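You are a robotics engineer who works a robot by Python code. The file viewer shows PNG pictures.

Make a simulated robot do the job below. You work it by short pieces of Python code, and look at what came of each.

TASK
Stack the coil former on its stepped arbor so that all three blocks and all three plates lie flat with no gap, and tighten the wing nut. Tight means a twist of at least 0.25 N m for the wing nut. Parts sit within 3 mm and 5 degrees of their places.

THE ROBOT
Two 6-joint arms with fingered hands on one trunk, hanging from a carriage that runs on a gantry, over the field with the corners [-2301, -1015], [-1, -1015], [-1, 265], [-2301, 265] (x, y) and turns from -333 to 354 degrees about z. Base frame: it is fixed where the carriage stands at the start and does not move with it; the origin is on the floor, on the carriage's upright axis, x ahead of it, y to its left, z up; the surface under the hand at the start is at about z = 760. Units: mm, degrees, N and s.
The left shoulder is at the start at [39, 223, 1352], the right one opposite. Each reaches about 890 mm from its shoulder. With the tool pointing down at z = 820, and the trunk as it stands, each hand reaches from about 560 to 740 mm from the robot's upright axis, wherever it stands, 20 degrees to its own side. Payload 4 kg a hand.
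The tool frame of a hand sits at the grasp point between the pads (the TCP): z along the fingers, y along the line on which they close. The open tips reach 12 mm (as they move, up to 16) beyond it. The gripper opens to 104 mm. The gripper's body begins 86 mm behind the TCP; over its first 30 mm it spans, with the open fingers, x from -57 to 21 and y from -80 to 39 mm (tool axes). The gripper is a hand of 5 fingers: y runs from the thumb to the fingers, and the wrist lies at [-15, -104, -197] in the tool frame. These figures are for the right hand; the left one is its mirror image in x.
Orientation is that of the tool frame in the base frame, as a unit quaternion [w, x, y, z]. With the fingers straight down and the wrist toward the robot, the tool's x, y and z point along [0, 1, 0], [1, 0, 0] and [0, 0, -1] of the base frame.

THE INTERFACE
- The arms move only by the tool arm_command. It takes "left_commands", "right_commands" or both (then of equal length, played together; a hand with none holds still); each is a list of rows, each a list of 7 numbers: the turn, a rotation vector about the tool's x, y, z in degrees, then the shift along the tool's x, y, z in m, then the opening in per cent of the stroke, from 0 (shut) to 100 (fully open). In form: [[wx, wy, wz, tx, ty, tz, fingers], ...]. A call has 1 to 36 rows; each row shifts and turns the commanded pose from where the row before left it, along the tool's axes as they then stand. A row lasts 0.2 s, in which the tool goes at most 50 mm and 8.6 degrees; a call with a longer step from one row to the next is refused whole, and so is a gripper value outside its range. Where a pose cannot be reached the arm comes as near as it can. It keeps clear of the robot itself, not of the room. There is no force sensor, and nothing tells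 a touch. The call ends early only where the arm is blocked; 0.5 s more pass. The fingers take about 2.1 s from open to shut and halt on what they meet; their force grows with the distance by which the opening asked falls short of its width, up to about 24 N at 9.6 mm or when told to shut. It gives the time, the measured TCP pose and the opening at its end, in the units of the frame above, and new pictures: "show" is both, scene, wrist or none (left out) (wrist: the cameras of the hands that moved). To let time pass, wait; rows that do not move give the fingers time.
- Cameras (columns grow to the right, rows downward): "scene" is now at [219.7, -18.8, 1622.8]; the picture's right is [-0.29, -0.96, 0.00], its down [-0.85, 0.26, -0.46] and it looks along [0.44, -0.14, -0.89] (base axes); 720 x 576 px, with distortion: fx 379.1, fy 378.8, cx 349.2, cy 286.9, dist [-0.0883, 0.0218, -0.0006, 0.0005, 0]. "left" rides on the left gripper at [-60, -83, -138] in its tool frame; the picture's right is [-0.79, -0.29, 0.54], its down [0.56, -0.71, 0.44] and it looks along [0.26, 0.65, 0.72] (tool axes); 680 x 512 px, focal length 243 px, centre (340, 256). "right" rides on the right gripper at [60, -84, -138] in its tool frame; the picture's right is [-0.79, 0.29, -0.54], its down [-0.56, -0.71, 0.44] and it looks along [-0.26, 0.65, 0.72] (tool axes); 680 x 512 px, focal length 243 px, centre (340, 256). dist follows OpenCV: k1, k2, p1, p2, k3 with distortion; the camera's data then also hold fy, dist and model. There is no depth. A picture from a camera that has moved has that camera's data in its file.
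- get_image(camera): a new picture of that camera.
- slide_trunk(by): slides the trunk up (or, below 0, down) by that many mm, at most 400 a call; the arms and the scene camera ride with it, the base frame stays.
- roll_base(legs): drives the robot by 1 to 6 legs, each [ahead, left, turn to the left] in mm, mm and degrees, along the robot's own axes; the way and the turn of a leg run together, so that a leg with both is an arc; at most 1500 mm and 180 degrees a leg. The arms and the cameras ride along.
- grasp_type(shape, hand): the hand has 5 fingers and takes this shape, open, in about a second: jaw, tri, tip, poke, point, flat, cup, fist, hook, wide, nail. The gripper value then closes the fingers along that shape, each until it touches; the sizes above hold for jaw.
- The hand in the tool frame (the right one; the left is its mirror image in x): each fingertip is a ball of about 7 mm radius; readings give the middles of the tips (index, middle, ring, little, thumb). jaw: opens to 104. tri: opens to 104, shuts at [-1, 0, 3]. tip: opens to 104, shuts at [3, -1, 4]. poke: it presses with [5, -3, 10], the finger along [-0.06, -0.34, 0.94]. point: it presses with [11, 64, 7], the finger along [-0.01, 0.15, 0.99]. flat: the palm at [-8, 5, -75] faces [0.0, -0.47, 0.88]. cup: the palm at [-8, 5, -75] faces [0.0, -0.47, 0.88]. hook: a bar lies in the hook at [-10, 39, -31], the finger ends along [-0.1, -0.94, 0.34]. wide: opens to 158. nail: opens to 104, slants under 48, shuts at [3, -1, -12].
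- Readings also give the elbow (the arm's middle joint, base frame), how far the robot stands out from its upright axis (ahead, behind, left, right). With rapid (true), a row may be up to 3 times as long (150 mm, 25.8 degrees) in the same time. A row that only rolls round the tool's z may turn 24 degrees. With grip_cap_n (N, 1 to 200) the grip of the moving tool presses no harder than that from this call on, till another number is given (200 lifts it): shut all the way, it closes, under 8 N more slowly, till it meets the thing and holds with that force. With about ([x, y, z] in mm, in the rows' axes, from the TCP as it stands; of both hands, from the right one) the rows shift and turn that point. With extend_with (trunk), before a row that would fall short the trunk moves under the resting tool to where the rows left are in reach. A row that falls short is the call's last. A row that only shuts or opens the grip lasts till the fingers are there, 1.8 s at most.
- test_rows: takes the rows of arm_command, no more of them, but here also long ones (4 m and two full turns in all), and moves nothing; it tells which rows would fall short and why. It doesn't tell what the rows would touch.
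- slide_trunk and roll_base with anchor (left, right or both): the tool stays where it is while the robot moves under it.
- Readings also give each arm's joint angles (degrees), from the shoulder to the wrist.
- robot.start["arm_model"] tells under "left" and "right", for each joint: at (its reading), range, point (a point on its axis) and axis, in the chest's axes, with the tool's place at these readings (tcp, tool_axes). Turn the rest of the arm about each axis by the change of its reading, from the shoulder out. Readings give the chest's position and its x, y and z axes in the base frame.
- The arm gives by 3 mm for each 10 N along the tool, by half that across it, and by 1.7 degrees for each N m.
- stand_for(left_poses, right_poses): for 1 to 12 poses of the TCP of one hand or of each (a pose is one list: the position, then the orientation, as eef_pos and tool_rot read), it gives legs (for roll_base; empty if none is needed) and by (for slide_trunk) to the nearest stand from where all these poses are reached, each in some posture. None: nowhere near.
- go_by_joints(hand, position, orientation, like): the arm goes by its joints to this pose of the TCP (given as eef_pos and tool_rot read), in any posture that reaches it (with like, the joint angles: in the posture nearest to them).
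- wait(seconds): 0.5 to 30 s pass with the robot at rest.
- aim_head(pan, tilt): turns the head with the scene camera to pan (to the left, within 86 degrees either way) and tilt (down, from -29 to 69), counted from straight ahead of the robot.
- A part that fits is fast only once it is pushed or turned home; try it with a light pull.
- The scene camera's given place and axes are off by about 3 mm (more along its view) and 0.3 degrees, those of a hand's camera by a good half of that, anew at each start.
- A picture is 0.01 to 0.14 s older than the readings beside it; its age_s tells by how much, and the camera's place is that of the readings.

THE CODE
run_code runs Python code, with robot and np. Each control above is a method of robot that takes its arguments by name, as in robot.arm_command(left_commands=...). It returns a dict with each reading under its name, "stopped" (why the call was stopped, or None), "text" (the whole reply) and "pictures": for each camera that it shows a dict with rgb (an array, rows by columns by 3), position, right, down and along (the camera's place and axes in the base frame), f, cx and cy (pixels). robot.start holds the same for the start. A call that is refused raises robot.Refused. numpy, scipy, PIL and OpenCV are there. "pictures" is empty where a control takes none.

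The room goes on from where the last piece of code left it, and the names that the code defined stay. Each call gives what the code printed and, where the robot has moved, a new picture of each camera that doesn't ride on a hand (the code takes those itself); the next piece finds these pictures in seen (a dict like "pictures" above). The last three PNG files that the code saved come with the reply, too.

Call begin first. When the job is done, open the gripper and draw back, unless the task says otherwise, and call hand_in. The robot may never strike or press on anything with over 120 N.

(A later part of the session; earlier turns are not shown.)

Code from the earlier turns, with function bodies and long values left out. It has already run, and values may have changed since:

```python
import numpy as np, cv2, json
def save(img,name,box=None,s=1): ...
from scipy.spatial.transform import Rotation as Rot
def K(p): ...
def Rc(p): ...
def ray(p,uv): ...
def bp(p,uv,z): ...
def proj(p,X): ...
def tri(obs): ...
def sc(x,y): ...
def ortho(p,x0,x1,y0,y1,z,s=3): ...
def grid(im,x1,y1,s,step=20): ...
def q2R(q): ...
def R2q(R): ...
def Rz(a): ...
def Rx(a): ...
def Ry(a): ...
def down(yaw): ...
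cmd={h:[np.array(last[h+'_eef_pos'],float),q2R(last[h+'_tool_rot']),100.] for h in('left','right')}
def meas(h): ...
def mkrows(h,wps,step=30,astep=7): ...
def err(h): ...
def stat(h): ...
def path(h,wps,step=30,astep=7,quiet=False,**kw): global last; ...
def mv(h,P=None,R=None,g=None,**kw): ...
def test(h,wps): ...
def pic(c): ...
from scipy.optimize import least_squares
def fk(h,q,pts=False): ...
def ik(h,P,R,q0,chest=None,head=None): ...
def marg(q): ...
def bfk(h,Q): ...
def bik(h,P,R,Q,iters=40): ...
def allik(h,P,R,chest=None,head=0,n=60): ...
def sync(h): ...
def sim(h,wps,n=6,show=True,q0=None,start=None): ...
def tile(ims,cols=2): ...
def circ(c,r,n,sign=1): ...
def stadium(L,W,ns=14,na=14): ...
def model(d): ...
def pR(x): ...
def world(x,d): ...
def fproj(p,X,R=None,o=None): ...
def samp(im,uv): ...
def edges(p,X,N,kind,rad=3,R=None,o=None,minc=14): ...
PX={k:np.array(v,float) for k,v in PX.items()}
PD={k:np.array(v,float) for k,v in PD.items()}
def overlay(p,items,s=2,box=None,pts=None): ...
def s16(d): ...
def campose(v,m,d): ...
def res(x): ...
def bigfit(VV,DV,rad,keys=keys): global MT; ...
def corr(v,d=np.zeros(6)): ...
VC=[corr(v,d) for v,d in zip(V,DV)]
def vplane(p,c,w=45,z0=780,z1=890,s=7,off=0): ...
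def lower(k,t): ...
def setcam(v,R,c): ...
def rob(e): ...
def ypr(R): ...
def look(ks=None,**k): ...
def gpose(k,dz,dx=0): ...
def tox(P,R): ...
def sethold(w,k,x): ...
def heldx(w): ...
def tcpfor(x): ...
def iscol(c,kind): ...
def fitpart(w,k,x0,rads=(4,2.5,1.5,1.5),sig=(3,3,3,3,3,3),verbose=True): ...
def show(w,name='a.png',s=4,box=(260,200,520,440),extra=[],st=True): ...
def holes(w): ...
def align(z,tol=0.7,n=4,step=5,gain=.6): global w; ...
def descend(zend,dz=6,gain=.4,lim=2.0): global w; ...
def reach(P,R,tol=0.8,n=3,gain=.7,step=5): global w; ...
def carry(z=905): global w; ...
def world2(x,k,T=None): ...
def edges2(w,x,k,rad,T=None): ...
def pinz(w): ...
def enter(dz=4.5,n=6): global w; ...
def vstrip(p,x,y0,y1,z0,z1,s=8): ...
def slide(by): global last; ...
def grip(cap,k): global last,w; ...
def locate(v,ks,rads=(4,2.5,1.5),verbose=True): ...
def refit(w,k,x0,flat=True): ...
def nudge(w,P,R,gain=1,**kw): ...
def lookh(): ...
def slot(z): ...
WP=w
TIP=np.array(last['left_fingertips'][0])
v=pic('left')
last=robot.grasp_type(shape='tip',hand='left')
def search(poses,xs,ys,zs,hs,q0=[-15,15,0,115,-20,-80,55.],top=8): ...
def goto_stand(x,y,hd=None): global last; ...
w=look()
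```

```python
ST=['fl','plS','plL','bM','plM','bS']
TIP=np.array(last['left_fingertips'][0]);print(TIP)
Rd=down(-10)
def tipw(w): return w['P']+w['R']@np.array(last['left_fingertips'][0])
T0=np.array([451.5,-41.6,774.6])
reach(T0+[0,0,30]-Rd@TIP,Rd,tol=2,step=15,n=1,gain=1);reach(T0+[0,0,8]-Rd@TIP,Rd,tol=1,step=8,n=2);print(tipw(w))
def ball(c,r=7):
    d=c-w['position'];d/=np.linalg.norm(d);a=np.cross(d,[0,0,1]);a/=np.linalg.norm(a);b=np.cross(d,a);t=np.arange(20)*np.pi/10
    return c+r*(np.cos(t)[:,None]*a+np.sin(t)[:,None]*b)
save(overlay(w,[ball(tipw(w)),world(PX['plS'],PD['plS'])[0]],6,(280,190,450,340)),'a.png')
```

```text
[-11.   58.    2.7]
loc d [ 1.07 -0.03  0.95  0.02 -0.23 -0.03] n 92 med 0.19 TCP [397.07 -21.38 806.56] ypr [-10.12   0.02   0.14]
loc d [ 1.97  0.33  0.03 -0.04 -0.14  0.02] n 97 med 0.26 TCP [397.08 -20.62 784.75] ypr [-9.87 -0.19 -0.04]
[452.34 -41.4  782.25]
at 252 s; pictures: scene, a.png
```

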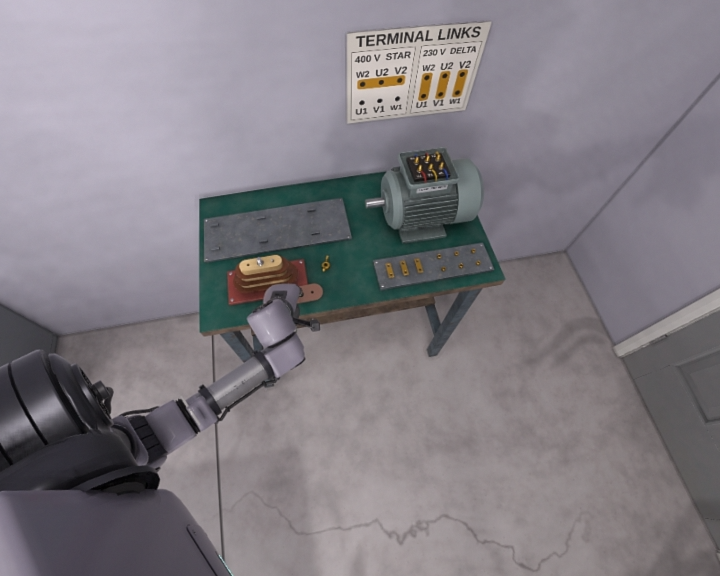

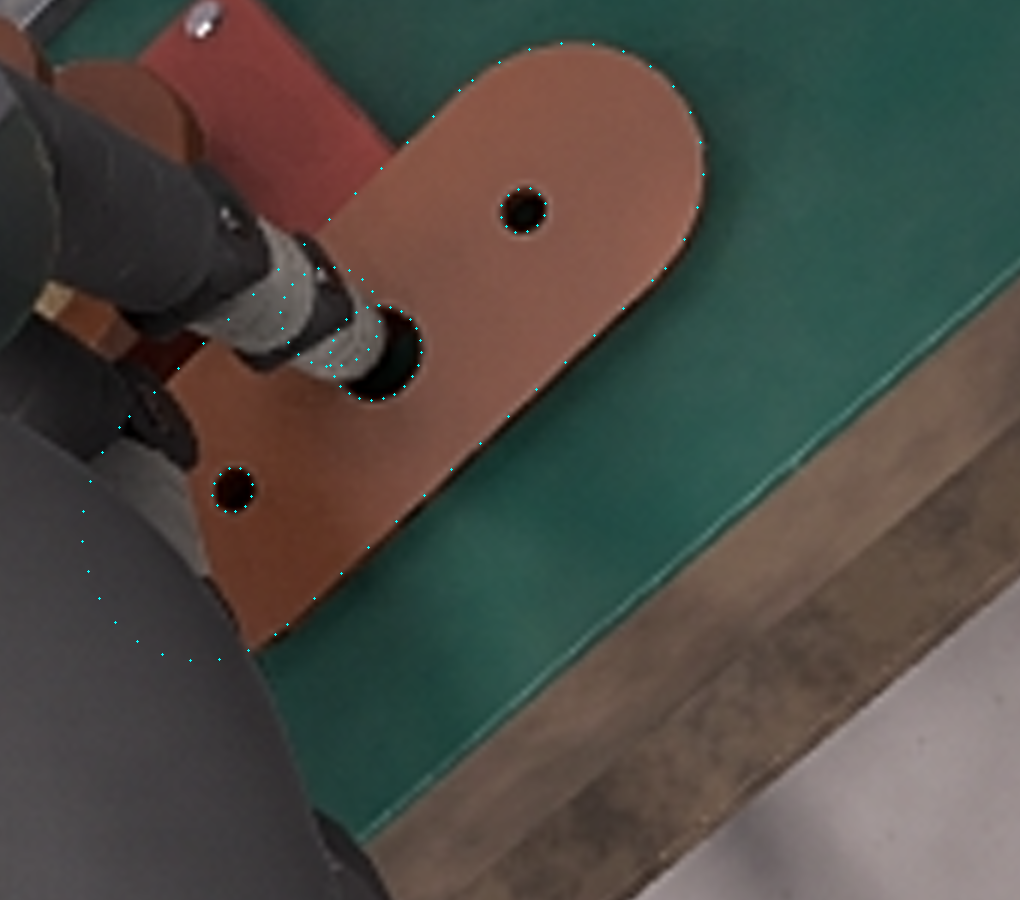

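```python
ST.remove('plS')
def track(name='a.png',dx=(0,0,0)):
    global w
    w=look(verbose=False);x=PX['plS'].copy();x[:3]+=dx
    for r in((9,6,4),(4,2.5,1.5)): x=fitpart(w,'plS',x,rads=r,sig=(4,4,2,6,3,8),verbose=False)
    PX['plS']=x;print('plate',x,'tip',tipw(w),'lag',cmd['left'][0]-w['P'])
    return overlay(w,[world(x,PD['plS'])[0]],4,(280,170,450,340))
ims=[]
mv('left',cmd['left'][0]+[-0.3,0,-7],step=2.5,quiet=True);ims.append(track())
mv('left',cmd['left'][0]+[2,-7,0],step=2,quiet=True);ims.append(track(dx=(1,-6,0)))
mv('left',cmd['left'][0]+[2,-7,0.5],step=2,quiet=True);ims.append(track(dx=(2,-7,0.5)))
save(tile(ims),'a.png')
```

```text
plate [453.18 -41.85 769.53  90.81   1.07 -15.99] tip [451.22 -41.88 775.92] lag [-2.89 -0.73 -1.88]
plate [452.51 -45.06 770.11  88.97   0.66 -16.45] tip [450.21 -47.79 775.92] lag [-1.29 -1.74 -2.05]
plate [455.76 -52.17 770.49  88.04   0.99 -19.13] tip [453.46 -54.71 775.82] lag [-2.52 -1.75 -1.57]
at 260 s; pictures: scene, a.png
```

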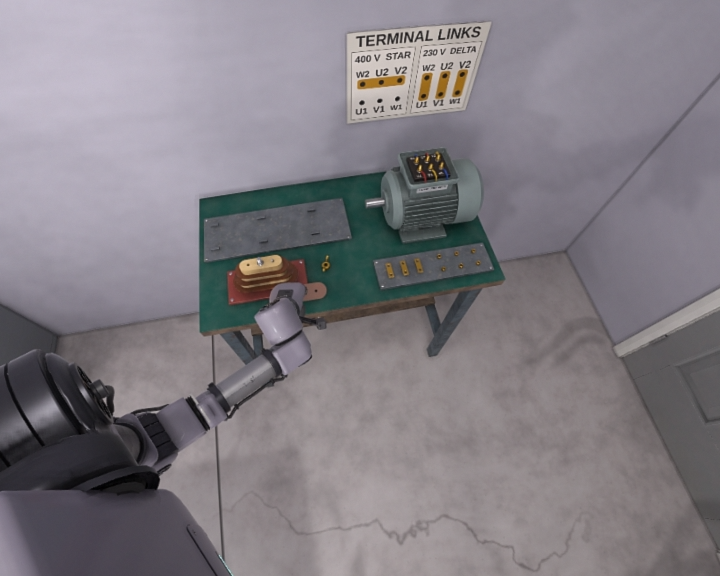

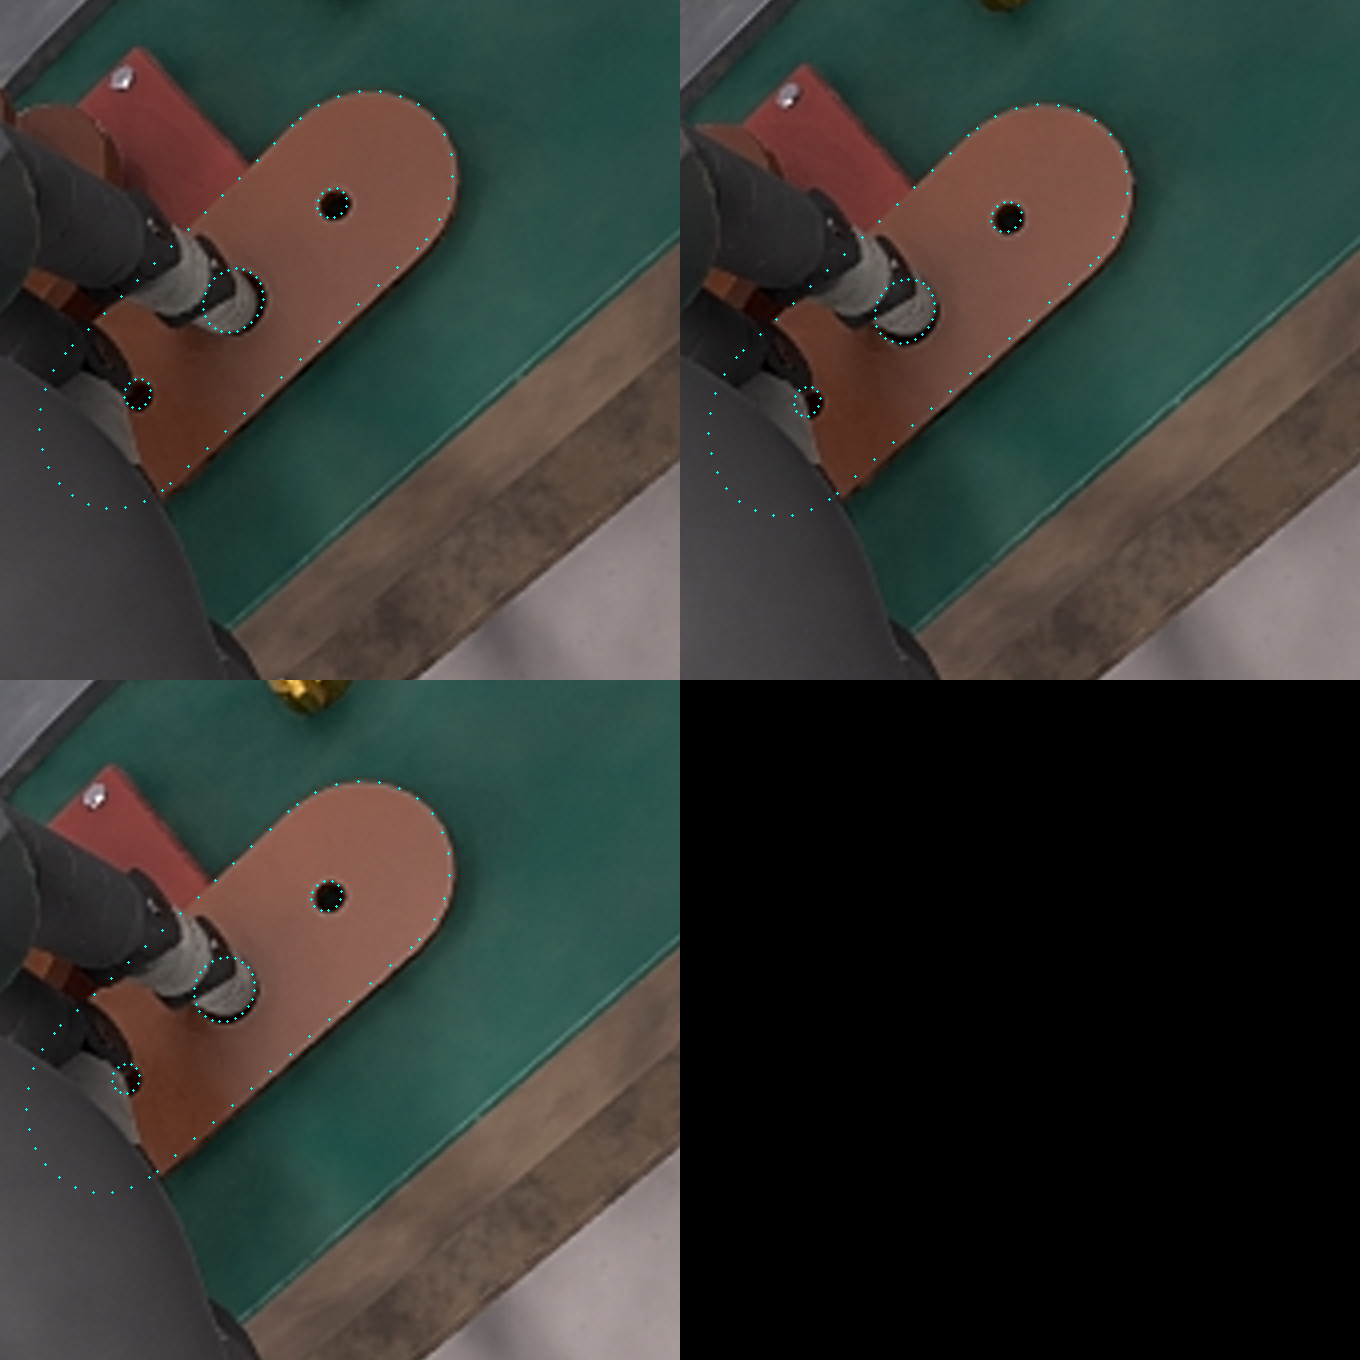

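```python
ims=[]
mv('left',cmd['left'][0]+[6,0,1.2],step=1.5,quiet=True);ims.append(track(dx=(5,0,1.5)))
mv('left',cmd['left'][0]+[5,0,0.5],step=1.5,quiet=True);PX['plS'][5]*=.5;ims.append(track(dx=(5,0,1)))
save(tile(ims),'a.png')
```

```text
plate [459.45 -54.56 772.56  87.54   0.22  -0.69] tip [460.35 -55.86 776.39] lag [-1.08 -0.47 -1.16]
plate [459.49 -50.85 773.16  88.92  -0.54   2.08] tip [451.87 -51.41 773.29] lag [ 2.57 -1.8   0.77]
at 266 s; pictures: scene, a.png
```

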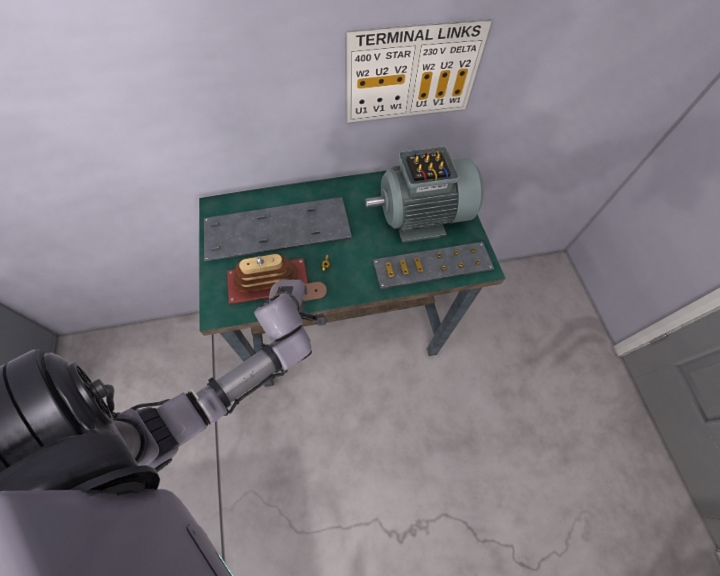

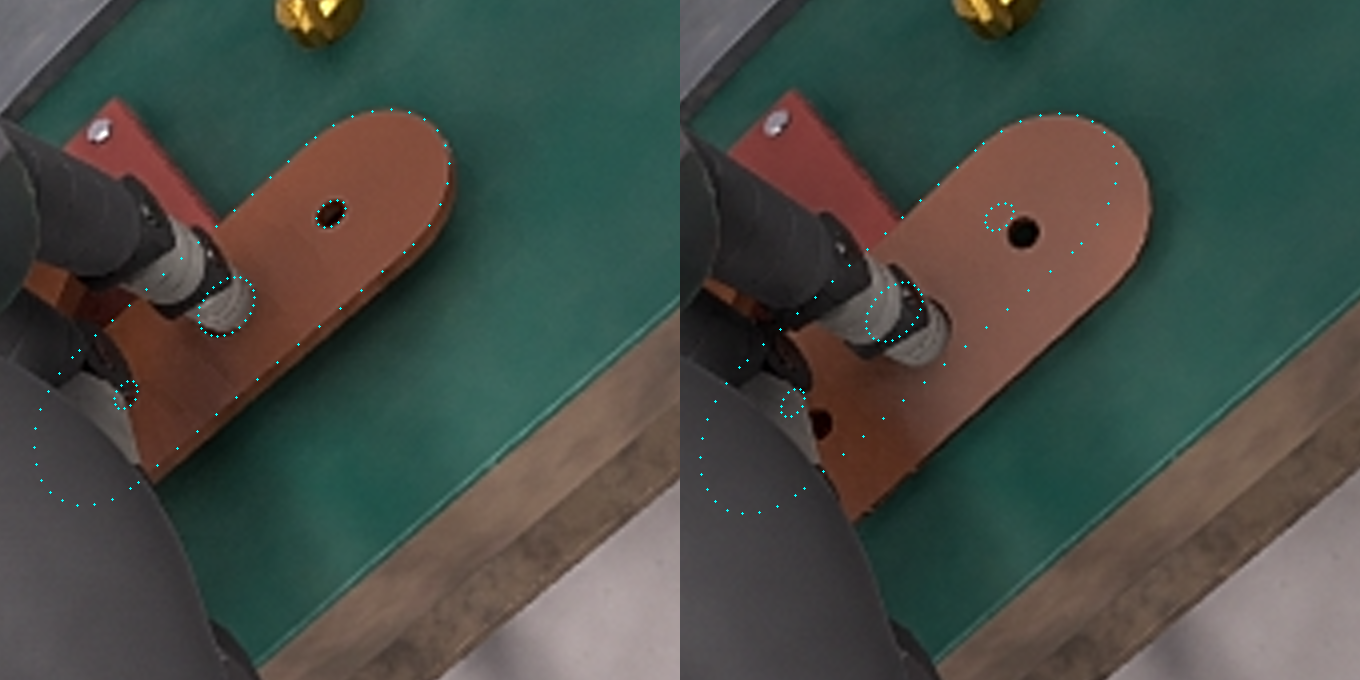

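```python
print(last['left_fingertips'])
mv('left',cmd['left'][0]+[-9,0,0],step=2,quiet=True);print(last['left_fingertips'])
PX['plS']=np.array([452,-52,770,88,0,-19.]);a=track();save(a,'a.png')
```

```text
[[-9.1, 48.7, 4.5], [9.3, -3.8, -48.8], [25.9, -8.0, -55.0], [42.8, -10.0, -62.0], [0.4, -59.9, 0.8]]
[[-12.1, 60.5, 1.2], [9.3, -3.8, -48.8], [25.9, -8.0, -55.0], [42.8, -10.0, -62.0], [0.3, -59.2, 0.4]]
plate [453.97 -52.36 769.23  89.45   0.22 -18.25] tip [450.52 -54.33 773.49] lag [ 6.05 -3.81  3.04]
at 270 s; pictures: scene, a.png
```

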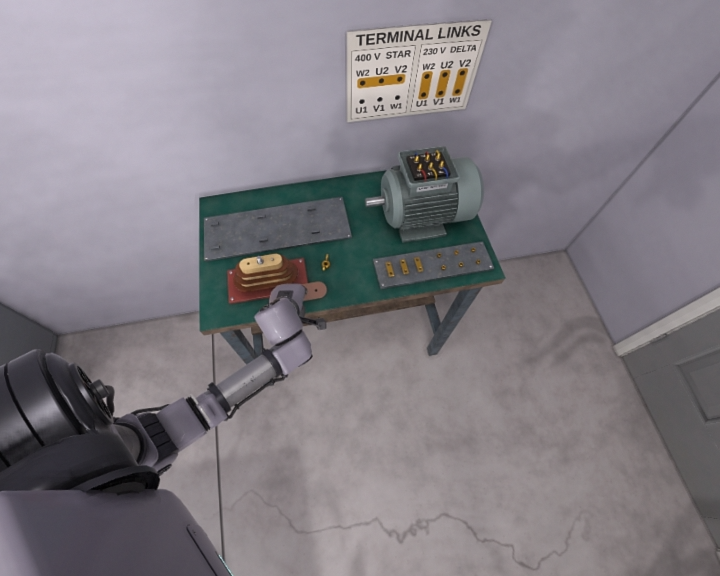

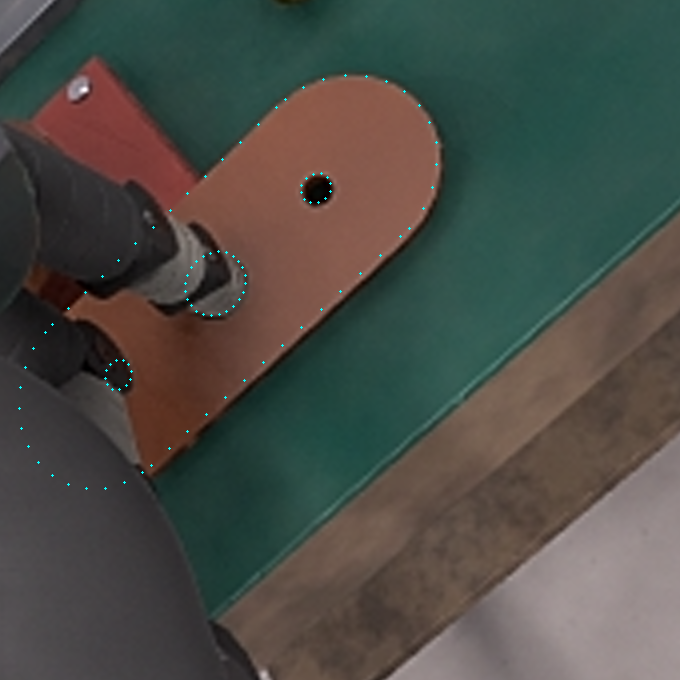

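```python
stat('left');print(last['chest position'],last['robot x, y, heading'])
w=look();save(w['rgb'],'b.png',s=1.6)
mv('left',cmd['left'][0]+[0,0,25],step=4);print(last['left_fingertips']);a=track();save(a,'a.png')
```

```text
left t 269.6 pos [393.1 -32.9 775.1] err [-5.98  2.9  -3.76] rot [0.53 0.95 0.  ] open 98.0 J [-13.8, 11.0, 0.0, 92.2, -21.3, -57.6, 61.9]
[-150.2, 70.9, 1369.3] [-148.0, 69.7, -58.8]
loc d [ 0.29 -0.42  0.54  0.02 -0.1  -0.08] n 14 med 0.16 TCP [402.16 -34.8  780.56] ypr [-9.99 -0.08  0.01]
left t 274.9 pos [400.2 -34.8 804.6] err [1.12 1.   0.74] rot [0.12 0.01 0.01] open 96.0 J [-14.4, 12.1, 0.0, 97.6, -20.2, -61.5, 60.7]
[[-10.4, 55.4, 3.9], [10.6, -4.1, -47.9], [25.9, -8.0, -55.0], [42.8, -10.0, -62.0], [0.3, -59.2, 0.4]]
no edges
plate [454.45 -55.57 769.93  90.57  -0.34 -23.12] tip [452.66 -55.6  800.84] lag [-0.79  0.04 -0.91]
at 275 s; pictures: scene, b.png, a.png
```

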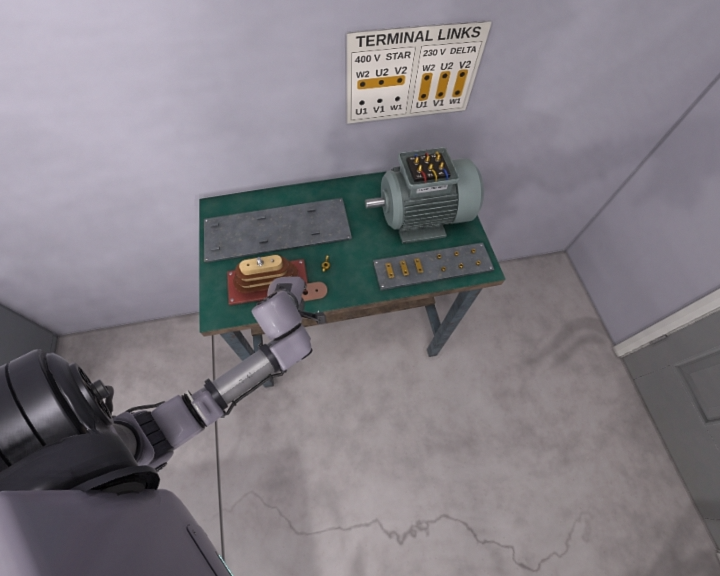

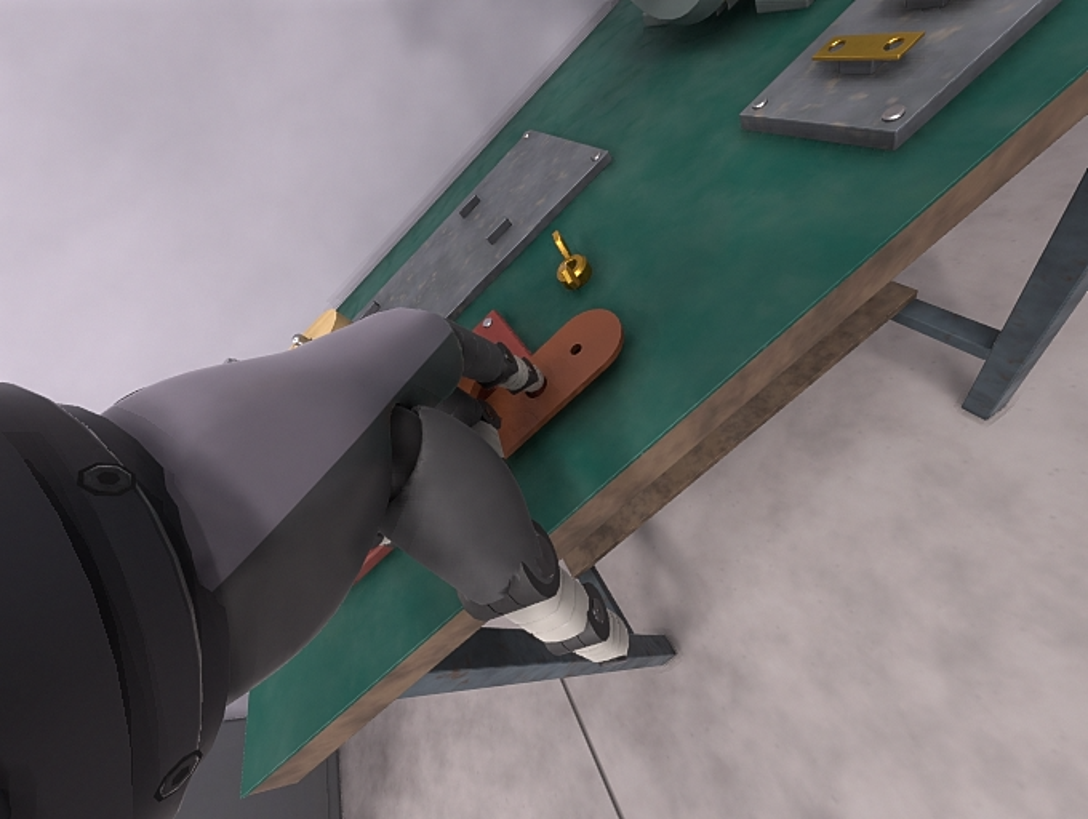

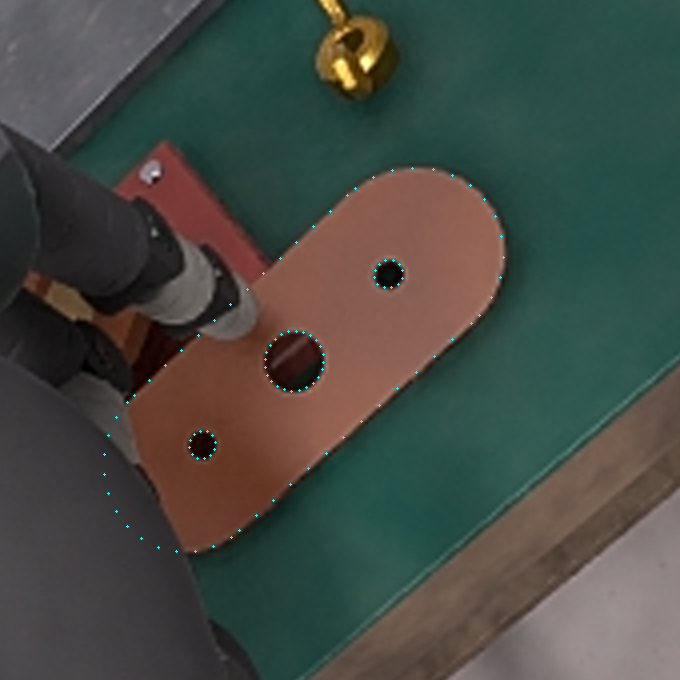

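```python
for i in range(6):
    last=robot.wait(seconds=0.5);print(last['time'],last['left_eef_pos'],last['left_joint angles'],last['left_opening'],last['left_fingertips'][0],last['left_fingertips'][4],last['chest position'],last['right_eef_pos'])
for i in range(4):
    v=pic('left');print(v['position'])
last=robot.wait(seconds=0.5);print(last['time'])
```

```text
277.8 [400.2, -34.9, 804.6] [-14.4, 12.1, 0.0, 97.6, -20.2, -61.4, 60.7] 96.0 [-10.4, 55.4, 3.9] [0.3, -59.2, 0.4] [-149.4, 71.5, 1370.2] [-156.4, -533.4, 1170.8]
278.4 [400.2, -34.9, 804.6] [-14.4, 12.1, 0.0, 97.6, -20.2, -61.4, 60.7] 96.0 [-10.4, 55.4, 3.9] [0.3, -59.2, 0.4] [-149.4, 71.5, 1370.2] [-156.4, -533.4, 1170.8]
279.0 [400.2, -34.9, 804.6] [-14.4, 12.1, 0.0, 97.6, -20.2, -61.4, 60.7] 96.0 [-10.4, 55.4, 3.9] [0.3, -59.2, 0.4] [-149.4, 71.5, 1370.2] [-156.4, -533.4, 1170.8]
279.6 [400.2, -34.9, 804.5] [-14.4, 12.1, 0.0, 97.6, -20.2, -61.4, 60.7] 96.0 [-10.4, 55.4, 3.9] [0.3, -59.2, 0.4] [-149.4, 71.5, 1370.2] [-156.4, -533.4, 1170.8]
280.3 [400.2, -34.9, 804.5] [-14.4, 12.1, 0.0, 97.6, -20.2, -61.4, 60.7] 96.0 [-10.4, 55.4, 3.9] [0.3, -59.2, 0.4] [-149.4, 71.5, 1370.2] [-156.4, -533.4, 1170.8]
280.9 [400.2, -34.9, 804.5] [-14.4, 12.1, 0.0, 97.6, -20.2, -61.4, 60.7] 96.0 [-10.4, 55.4, 3.9] [0.3, -59.2, 0.4] [-149.4, 71.5, 1370.2] [-156.4, -533.4, 1170.8]
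[307.4 -80.5 942.9]
[307.4 -80.5 942.9]
[307.4 -80.5 942.9]
[307.4 -80.5 942.9]
282.4
at 283 s; pictures: scene
```

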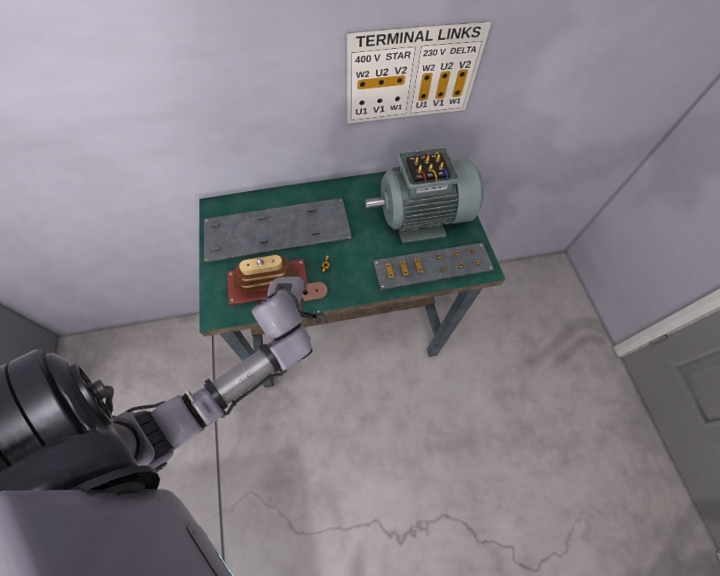

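```python
def tipto(T,step=1.5):
    global w,last
    d=np.array(T)-tipw(w);mv('left',cmd['left'][0]+d,step=step,quiet=True);last=robot.wait(seconds=0.5)
ims=[]
w=look();tipto([452.8,-55.4,783],5);track();tipto([452.8,-55.4,776.3]);ims.append(track())
mv('left',cmd['left'][0]+[5,0,1.0],step=1.2,quiet=True);last=robot.wait(seconds=.5);ims.append(track(dx=(3,0,1)));print(last['left_fingertips'][0]);stat('left')
save(tile(ims),'a.png')
```

```text
no edges
plate [455.86 -54.34 770.39  90.71  -0.41 -21.89] tip [454.74 -54.89 783.89] lag [-2.85 -0.18 -1.75]
plate [455.19 -54.05 770.38  90.07  -0.01 -20.47] tip [451.75 -54.14 776.7 ] lag [-1.85 -1.61 -2.06]
plate [458.26 -55.09 772.15  87.85  -1.64 -11.85] tip [455.89 -55.71 777.08] lag [-0.96  0.05 -1.42]
[-10.4, 55.4, 3.9]
left t 293.3 pos [402.8 -34.4 780.3] err [0.64 1.43 0.88] rot [0.12 0.01 0.01] open 96.0 J [-13.3, 11.5, 0.0, 91.9, -21.6, -57.1, 62.3]
at 294 s; pictures: scene, a.png
```

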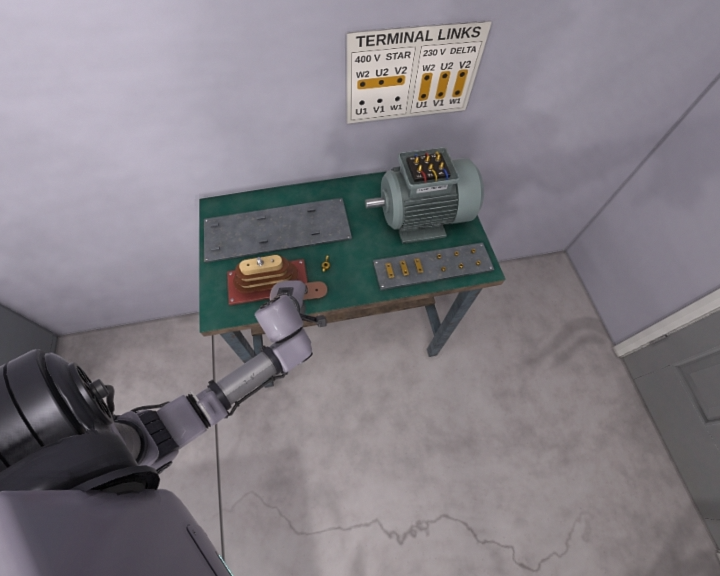

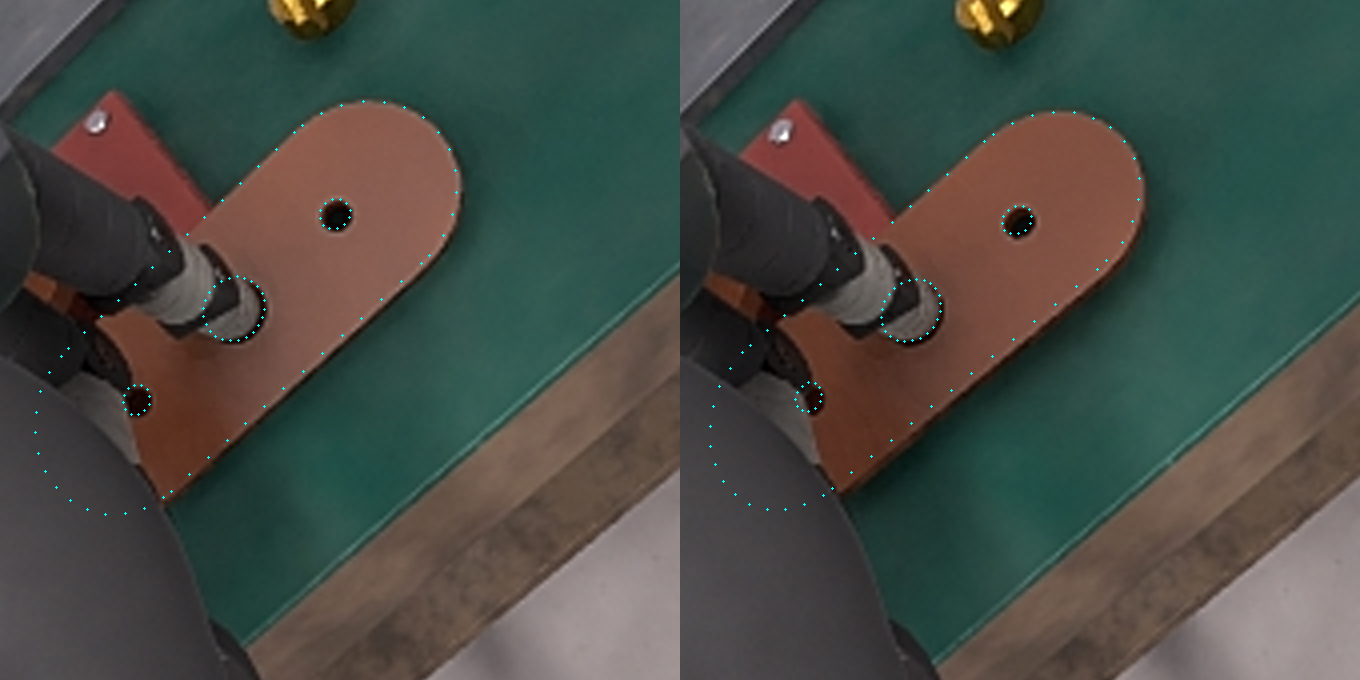

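```python
ims=[]
for d in([3,0,1.0],[3,0,0.3],[3,0,0],[3,0,0]):
    mv('left',cmd['left'][0]+d,step=1.2,quiet=True);last=robot.wait(seconds=.5);PX['plS'][5]*=.6;ims.append(track(dx=(2.5,0,.2)));print(last['left_fingertips'][0])
    if last['left_fingertips'][0][1]<52: break
save(tile(ims),'a.png')
```

```text
plate [460.93 -54.64 772.25  86.11  -0.14  -0.4 ] tip [459.72 -54.83 777.13] lag [-1.77 -0.79 -0.5 ]
[-10.4, 55.4, 3.9]
plate [463.61 -54.46 771.97  85.21  -0.77  -0.58] tip [462.58 -54.18 777.96] lag [-1.62 -1.39 -1.06]
[-10.4, 55.4, 3.9]
plate [466.14 -55.06 771.89  84.54   0.18  -0.63] tip [466.8  -55.2  778.27] lag [-2.83 -0.36 -1.31]
[-10.4, 55.4, 3.9]
no edges
plate [467.27 -55.22 772.72  84.51   0.52  -0.32] tip [468.73 -54.69 778.33] lag [-1.8  -0.98 -1.38]
[-10.4, 55.4, 3.9]
at 305 s; pictures: scene, a.png
```

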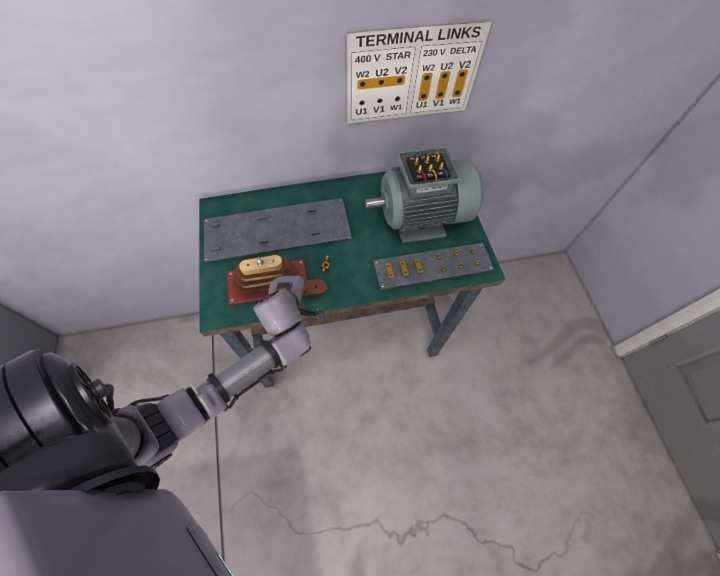

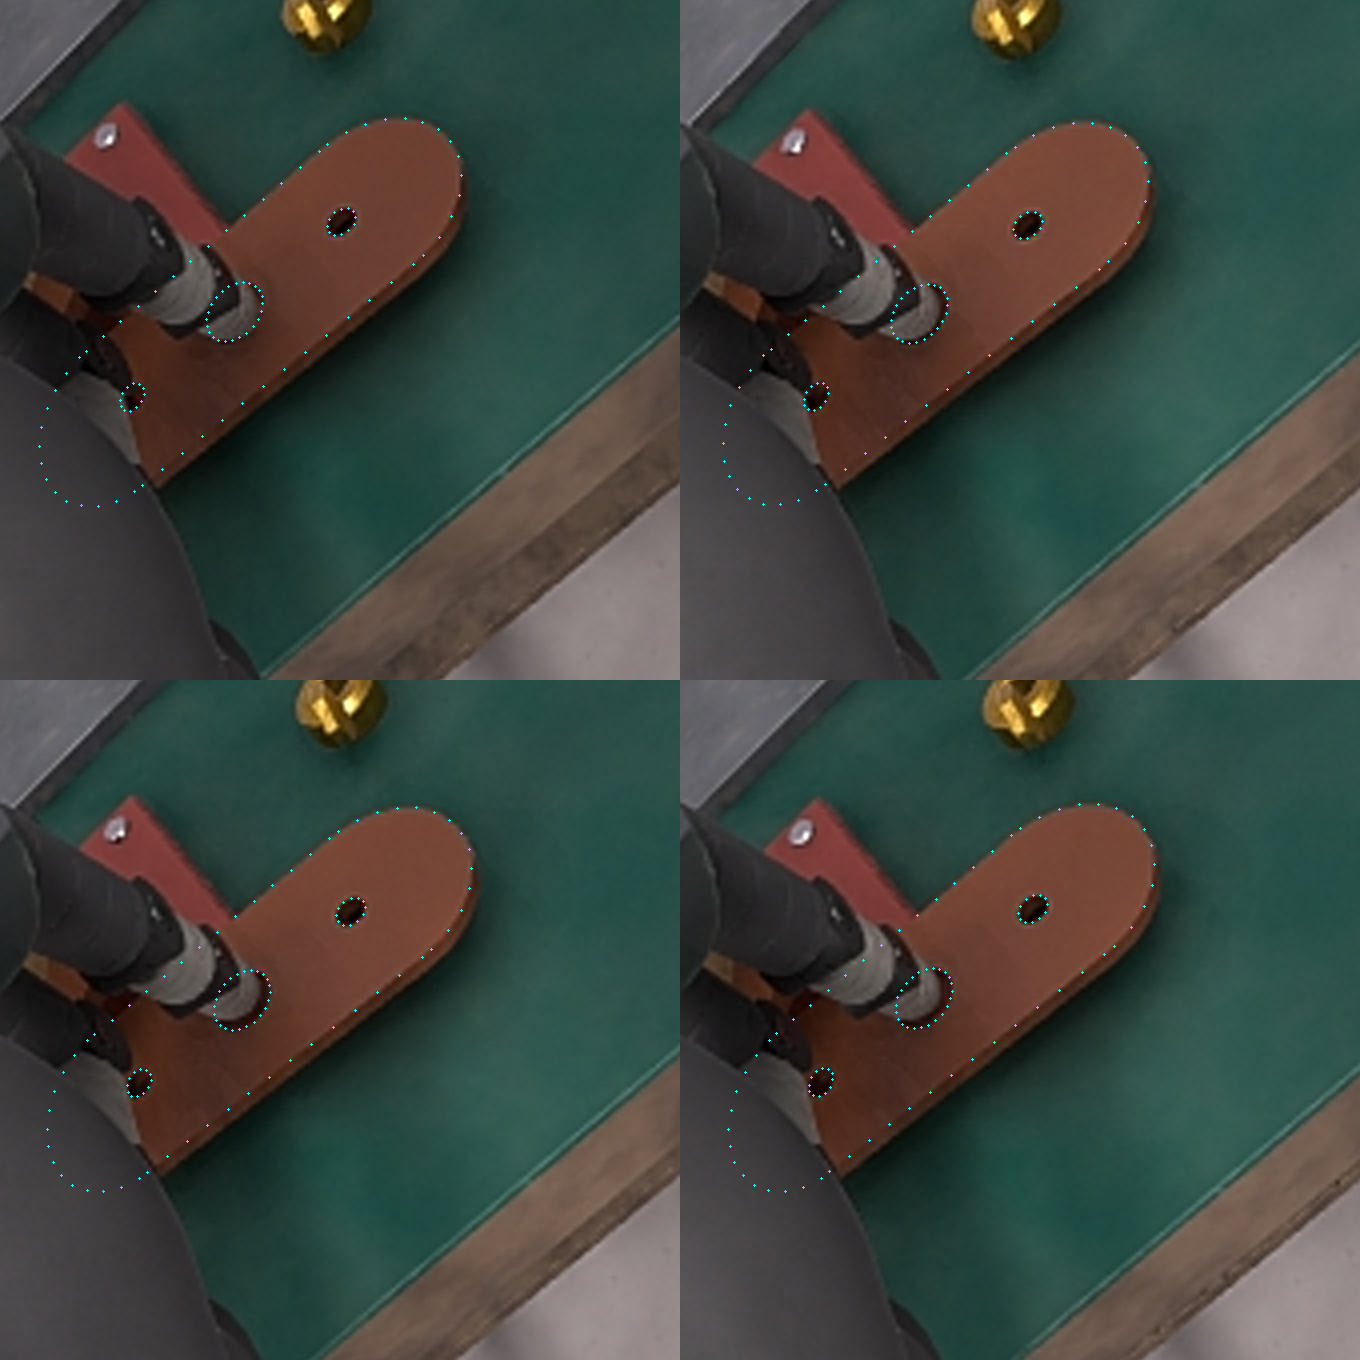

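```python
ims=[]
for d,dx,pt in(([-1,-8,0],(0,-4,0),0),([-1,-7,-0.3],(-1,-7,-1),-6),([-1,-8,-1.3],(-1,-8,-1),-7),([-1,-9,-1],(-1,-9,-.7),-6.5)):
    mv('left',cmd['left'][0]+d,step=1.5,quiet=True);last=robot.wait(seconds=.5);PX['plS'][4]=pt;ims.append(track(dx=dx));print(last['left_fingertips'][0])
    if last['left_fingertips'][0][1]<52: break
save(tile(ims),'a.png')
```

```text
no edges
plate [468.78 -60.27 770.17  86.1   -1.48  -0.64] tip [470.09 -63.02 776.49] lag [-1.63 -1.39  0.67]
[-10.8, 58.0, 3.7]
no edges
plate [470.53 -66.19 771.1   87.82  -9.69  -0.72] tip [468.58 -70.04 778.78] lag [-2.1  -1.2  -1.13]
[-10.9, 57.0, 2.8]
no edges
plate [468.41 -73.21 770.39  88.48  -8.19  -0.12] tip [467.19 -76.41 777.16] lag [-1.73 -2.9  -0.83]
[-10.9, 57.0, 2.8]
no edges
plate [468.39 -82.57 768.01  89.44  -6.88  -0.57] tip [466.81 -86.75 776.12] lag [-2.34 -1.53 -0.74]
[-10.9, 57.0, 2.8]
at 319 s; pictures: scene, a.png
```

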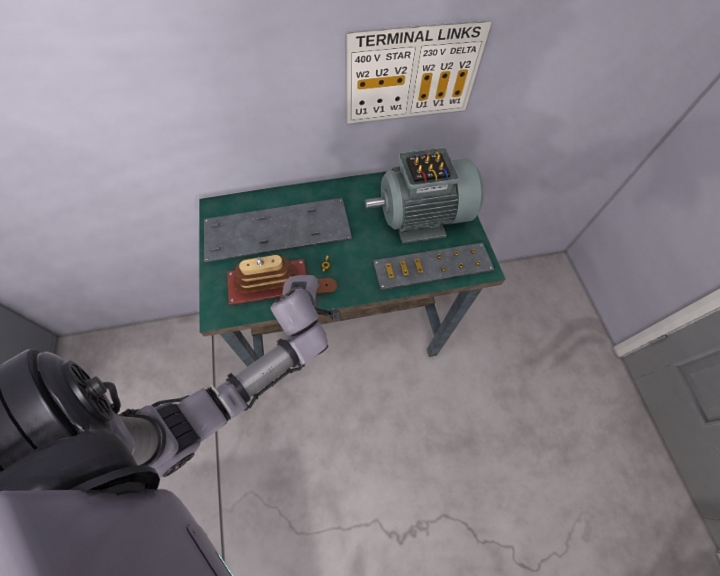

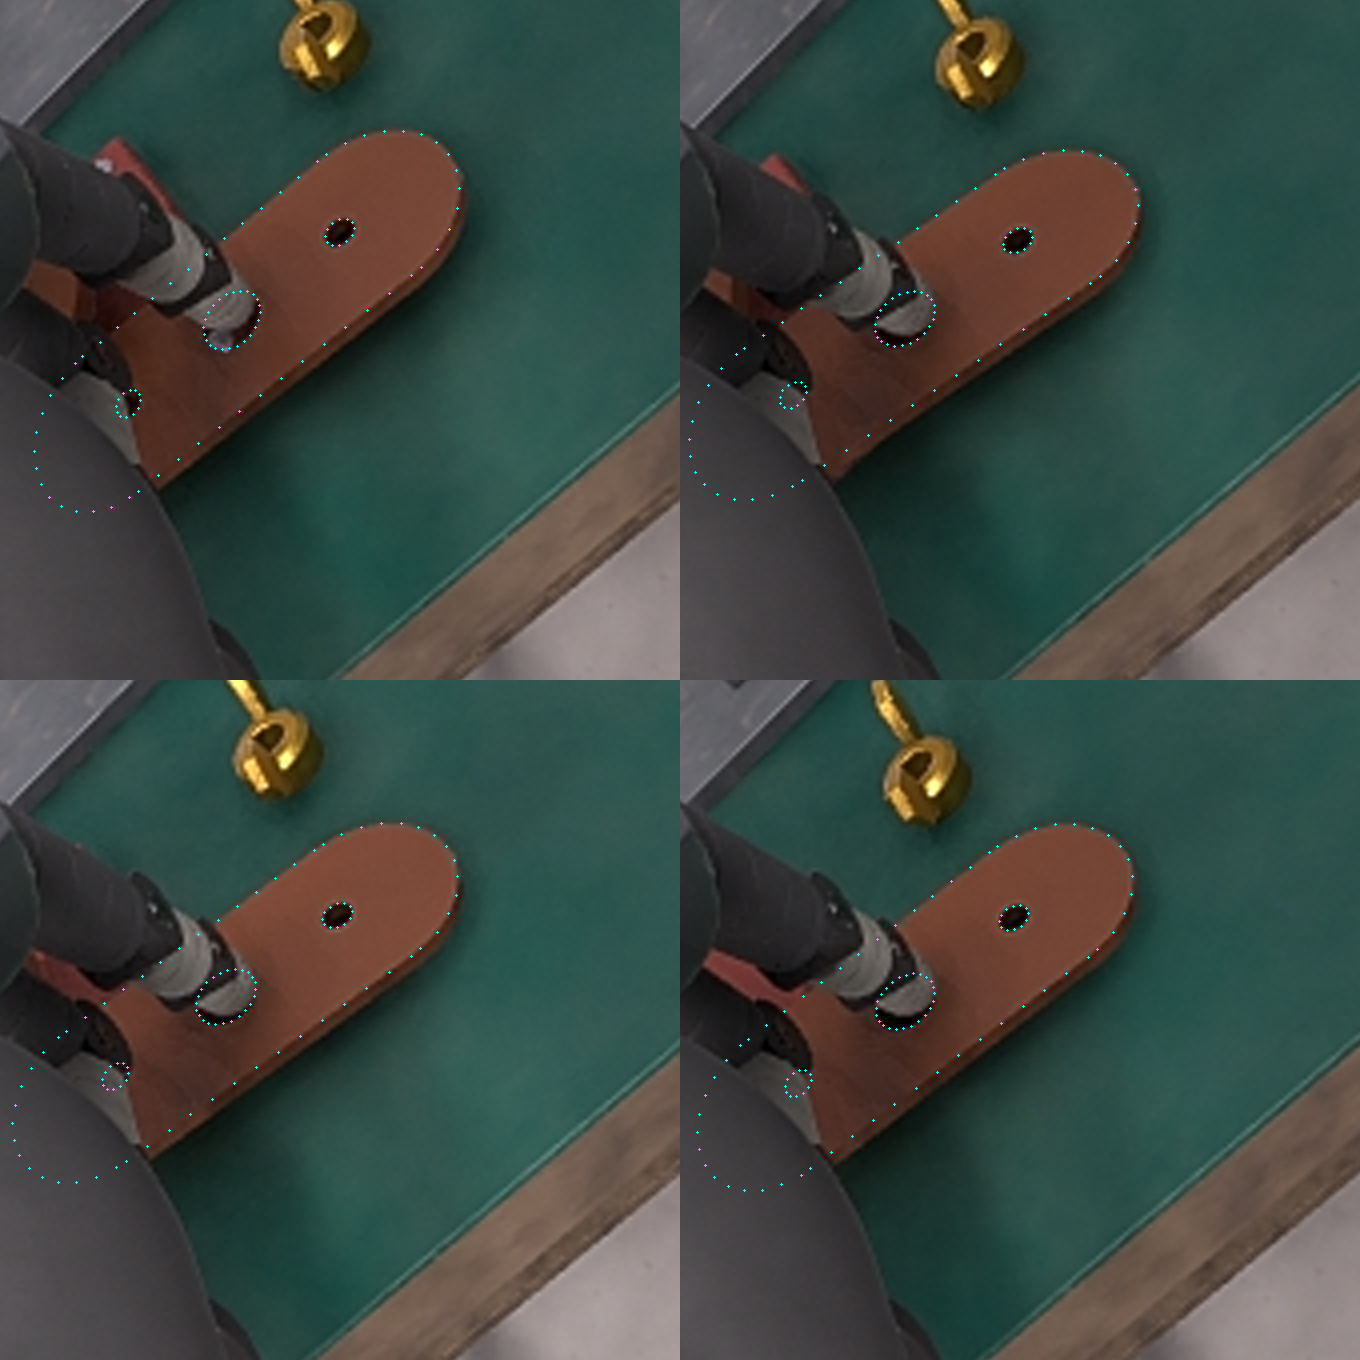

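```python
mv('left',cmd['left'][0]+[-3,-9,-0.9],step=1.5,quiet=True);last=robot.wait(seconds=.5);track(dx=(-2,-9,0))
mv('left',cmd['left'][0]+[0,0,15],step=3,quiet=True)
path('left',[(cmd['left'][0]+[0,0,70],None,None),([470,-75,905],down(-5),None)],step=20)
last=robot.grasp_type(shape='tri',hand='left');cmd['left'][2]=100;mv('left',g=52)
U=[look()]
mv('left',[545,-60,905],down(-30));U.append(look())
mv('left',[470,-92,850],down(-2));U.append(look())
def multifit(VV,k,x0,sig=(4,4,4,5,5,5)):
    x=np.array(x0,float)
    for rad in(6,3,2,1.5):
        E=[(v,Rc(v))+edges2(v,x,k,rad) for v in VV]
        s=least_squares(lambda y:np.r_[(y-x0)/np.array(sig),np.concatenate([rob(((fproj(v,world2(y,k)[0][ok],R)-u[ok])*n[ok]).sum(1)/.5) for v,R,ok,u,n in E])],x);x=s.x
    print(k,x,[e[2].sum() for e in E],np.median(np.abs(s.fun[6:])));return x
PX['plS']=multifit(U,'plS',PX['plS'])
save(np.hstack([overlay(v,[world(PX['plS'],PD['plS'])[0]],2.5,(300,150,580,480)) for v in U[:2]]),'a.png')
save(overlay(U[2],[world(PX['plS'],PD['plS'])[0]],3,(260,150,580,450)),'b.png')
```

```text
no edges
plate [465.7  -90.64 768.19  91.51  -6.54  -0.86] tip [465.51 -95.18 775.53] lag [-2.79 -2.55 -0.91]
left t 328.6 pos [470.7 -72.3 906.3] err [0.7 2.7 1.3] rot [-0.25 -0.07 -0.11] open 96.0 J [-1.5, 19.8, 0.0, 102.4, -11.1, -79.8, 58.0]
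left t 331.4 pos [470.6 -72.2 906. ] err [0.6 2.8 1. ] rot [-0.08 -0.08 -0.11] open 53.2 J [-1.5, 19.8, 0.0, 102.4, -11.2, -79.8, 58.0]
loc d [ 0.47  0.28  0.11  0.05 -0.06 -0.02] n 82 med 0.22 TCP [471.96 -73.09 906.02] ypr [-5.13 -0.1  -0.11]
left t 332.7 pos [546.9 -58.1 905.6] err [1.9 1.9 0.6] rot [0.04 0.16 0.  ] open 53.8 J [-2.5, 37.5, 0.0, 95.2, 16.1, -60.8, 37.3]
loc d [-0.05  0.53 -0.11  0.07  0.04  0.02] n 105 med 0.23 TCP [547.78 -57.05 906.08] ypr [-29.96   0.06  -0.01]
left t 334.0 pos [471.2 -91.1 849.4] err [ 1.2  0.9 -0.6] rot [-0.09 -0.24  0.06] open 53.8 J [1.7, 14.0, 0.0, 89.5, -18.2, -71.6, 61.9]
loc d [ 0.7  -0.03  0.45  0.03 -0.11 -0.07] n 59 med 0.22 TCP [472.36 -90.36 849.98] ypr [-1.95 -0.34 -0.15]
plS [466.88 -90.96 768.22  91.27  -6.16  -0.78] [np.int64(101), np.int64(104), np.int64(83)] 0.4247568951377899
at 334 s; pictures: scene, a.png, b.png
```

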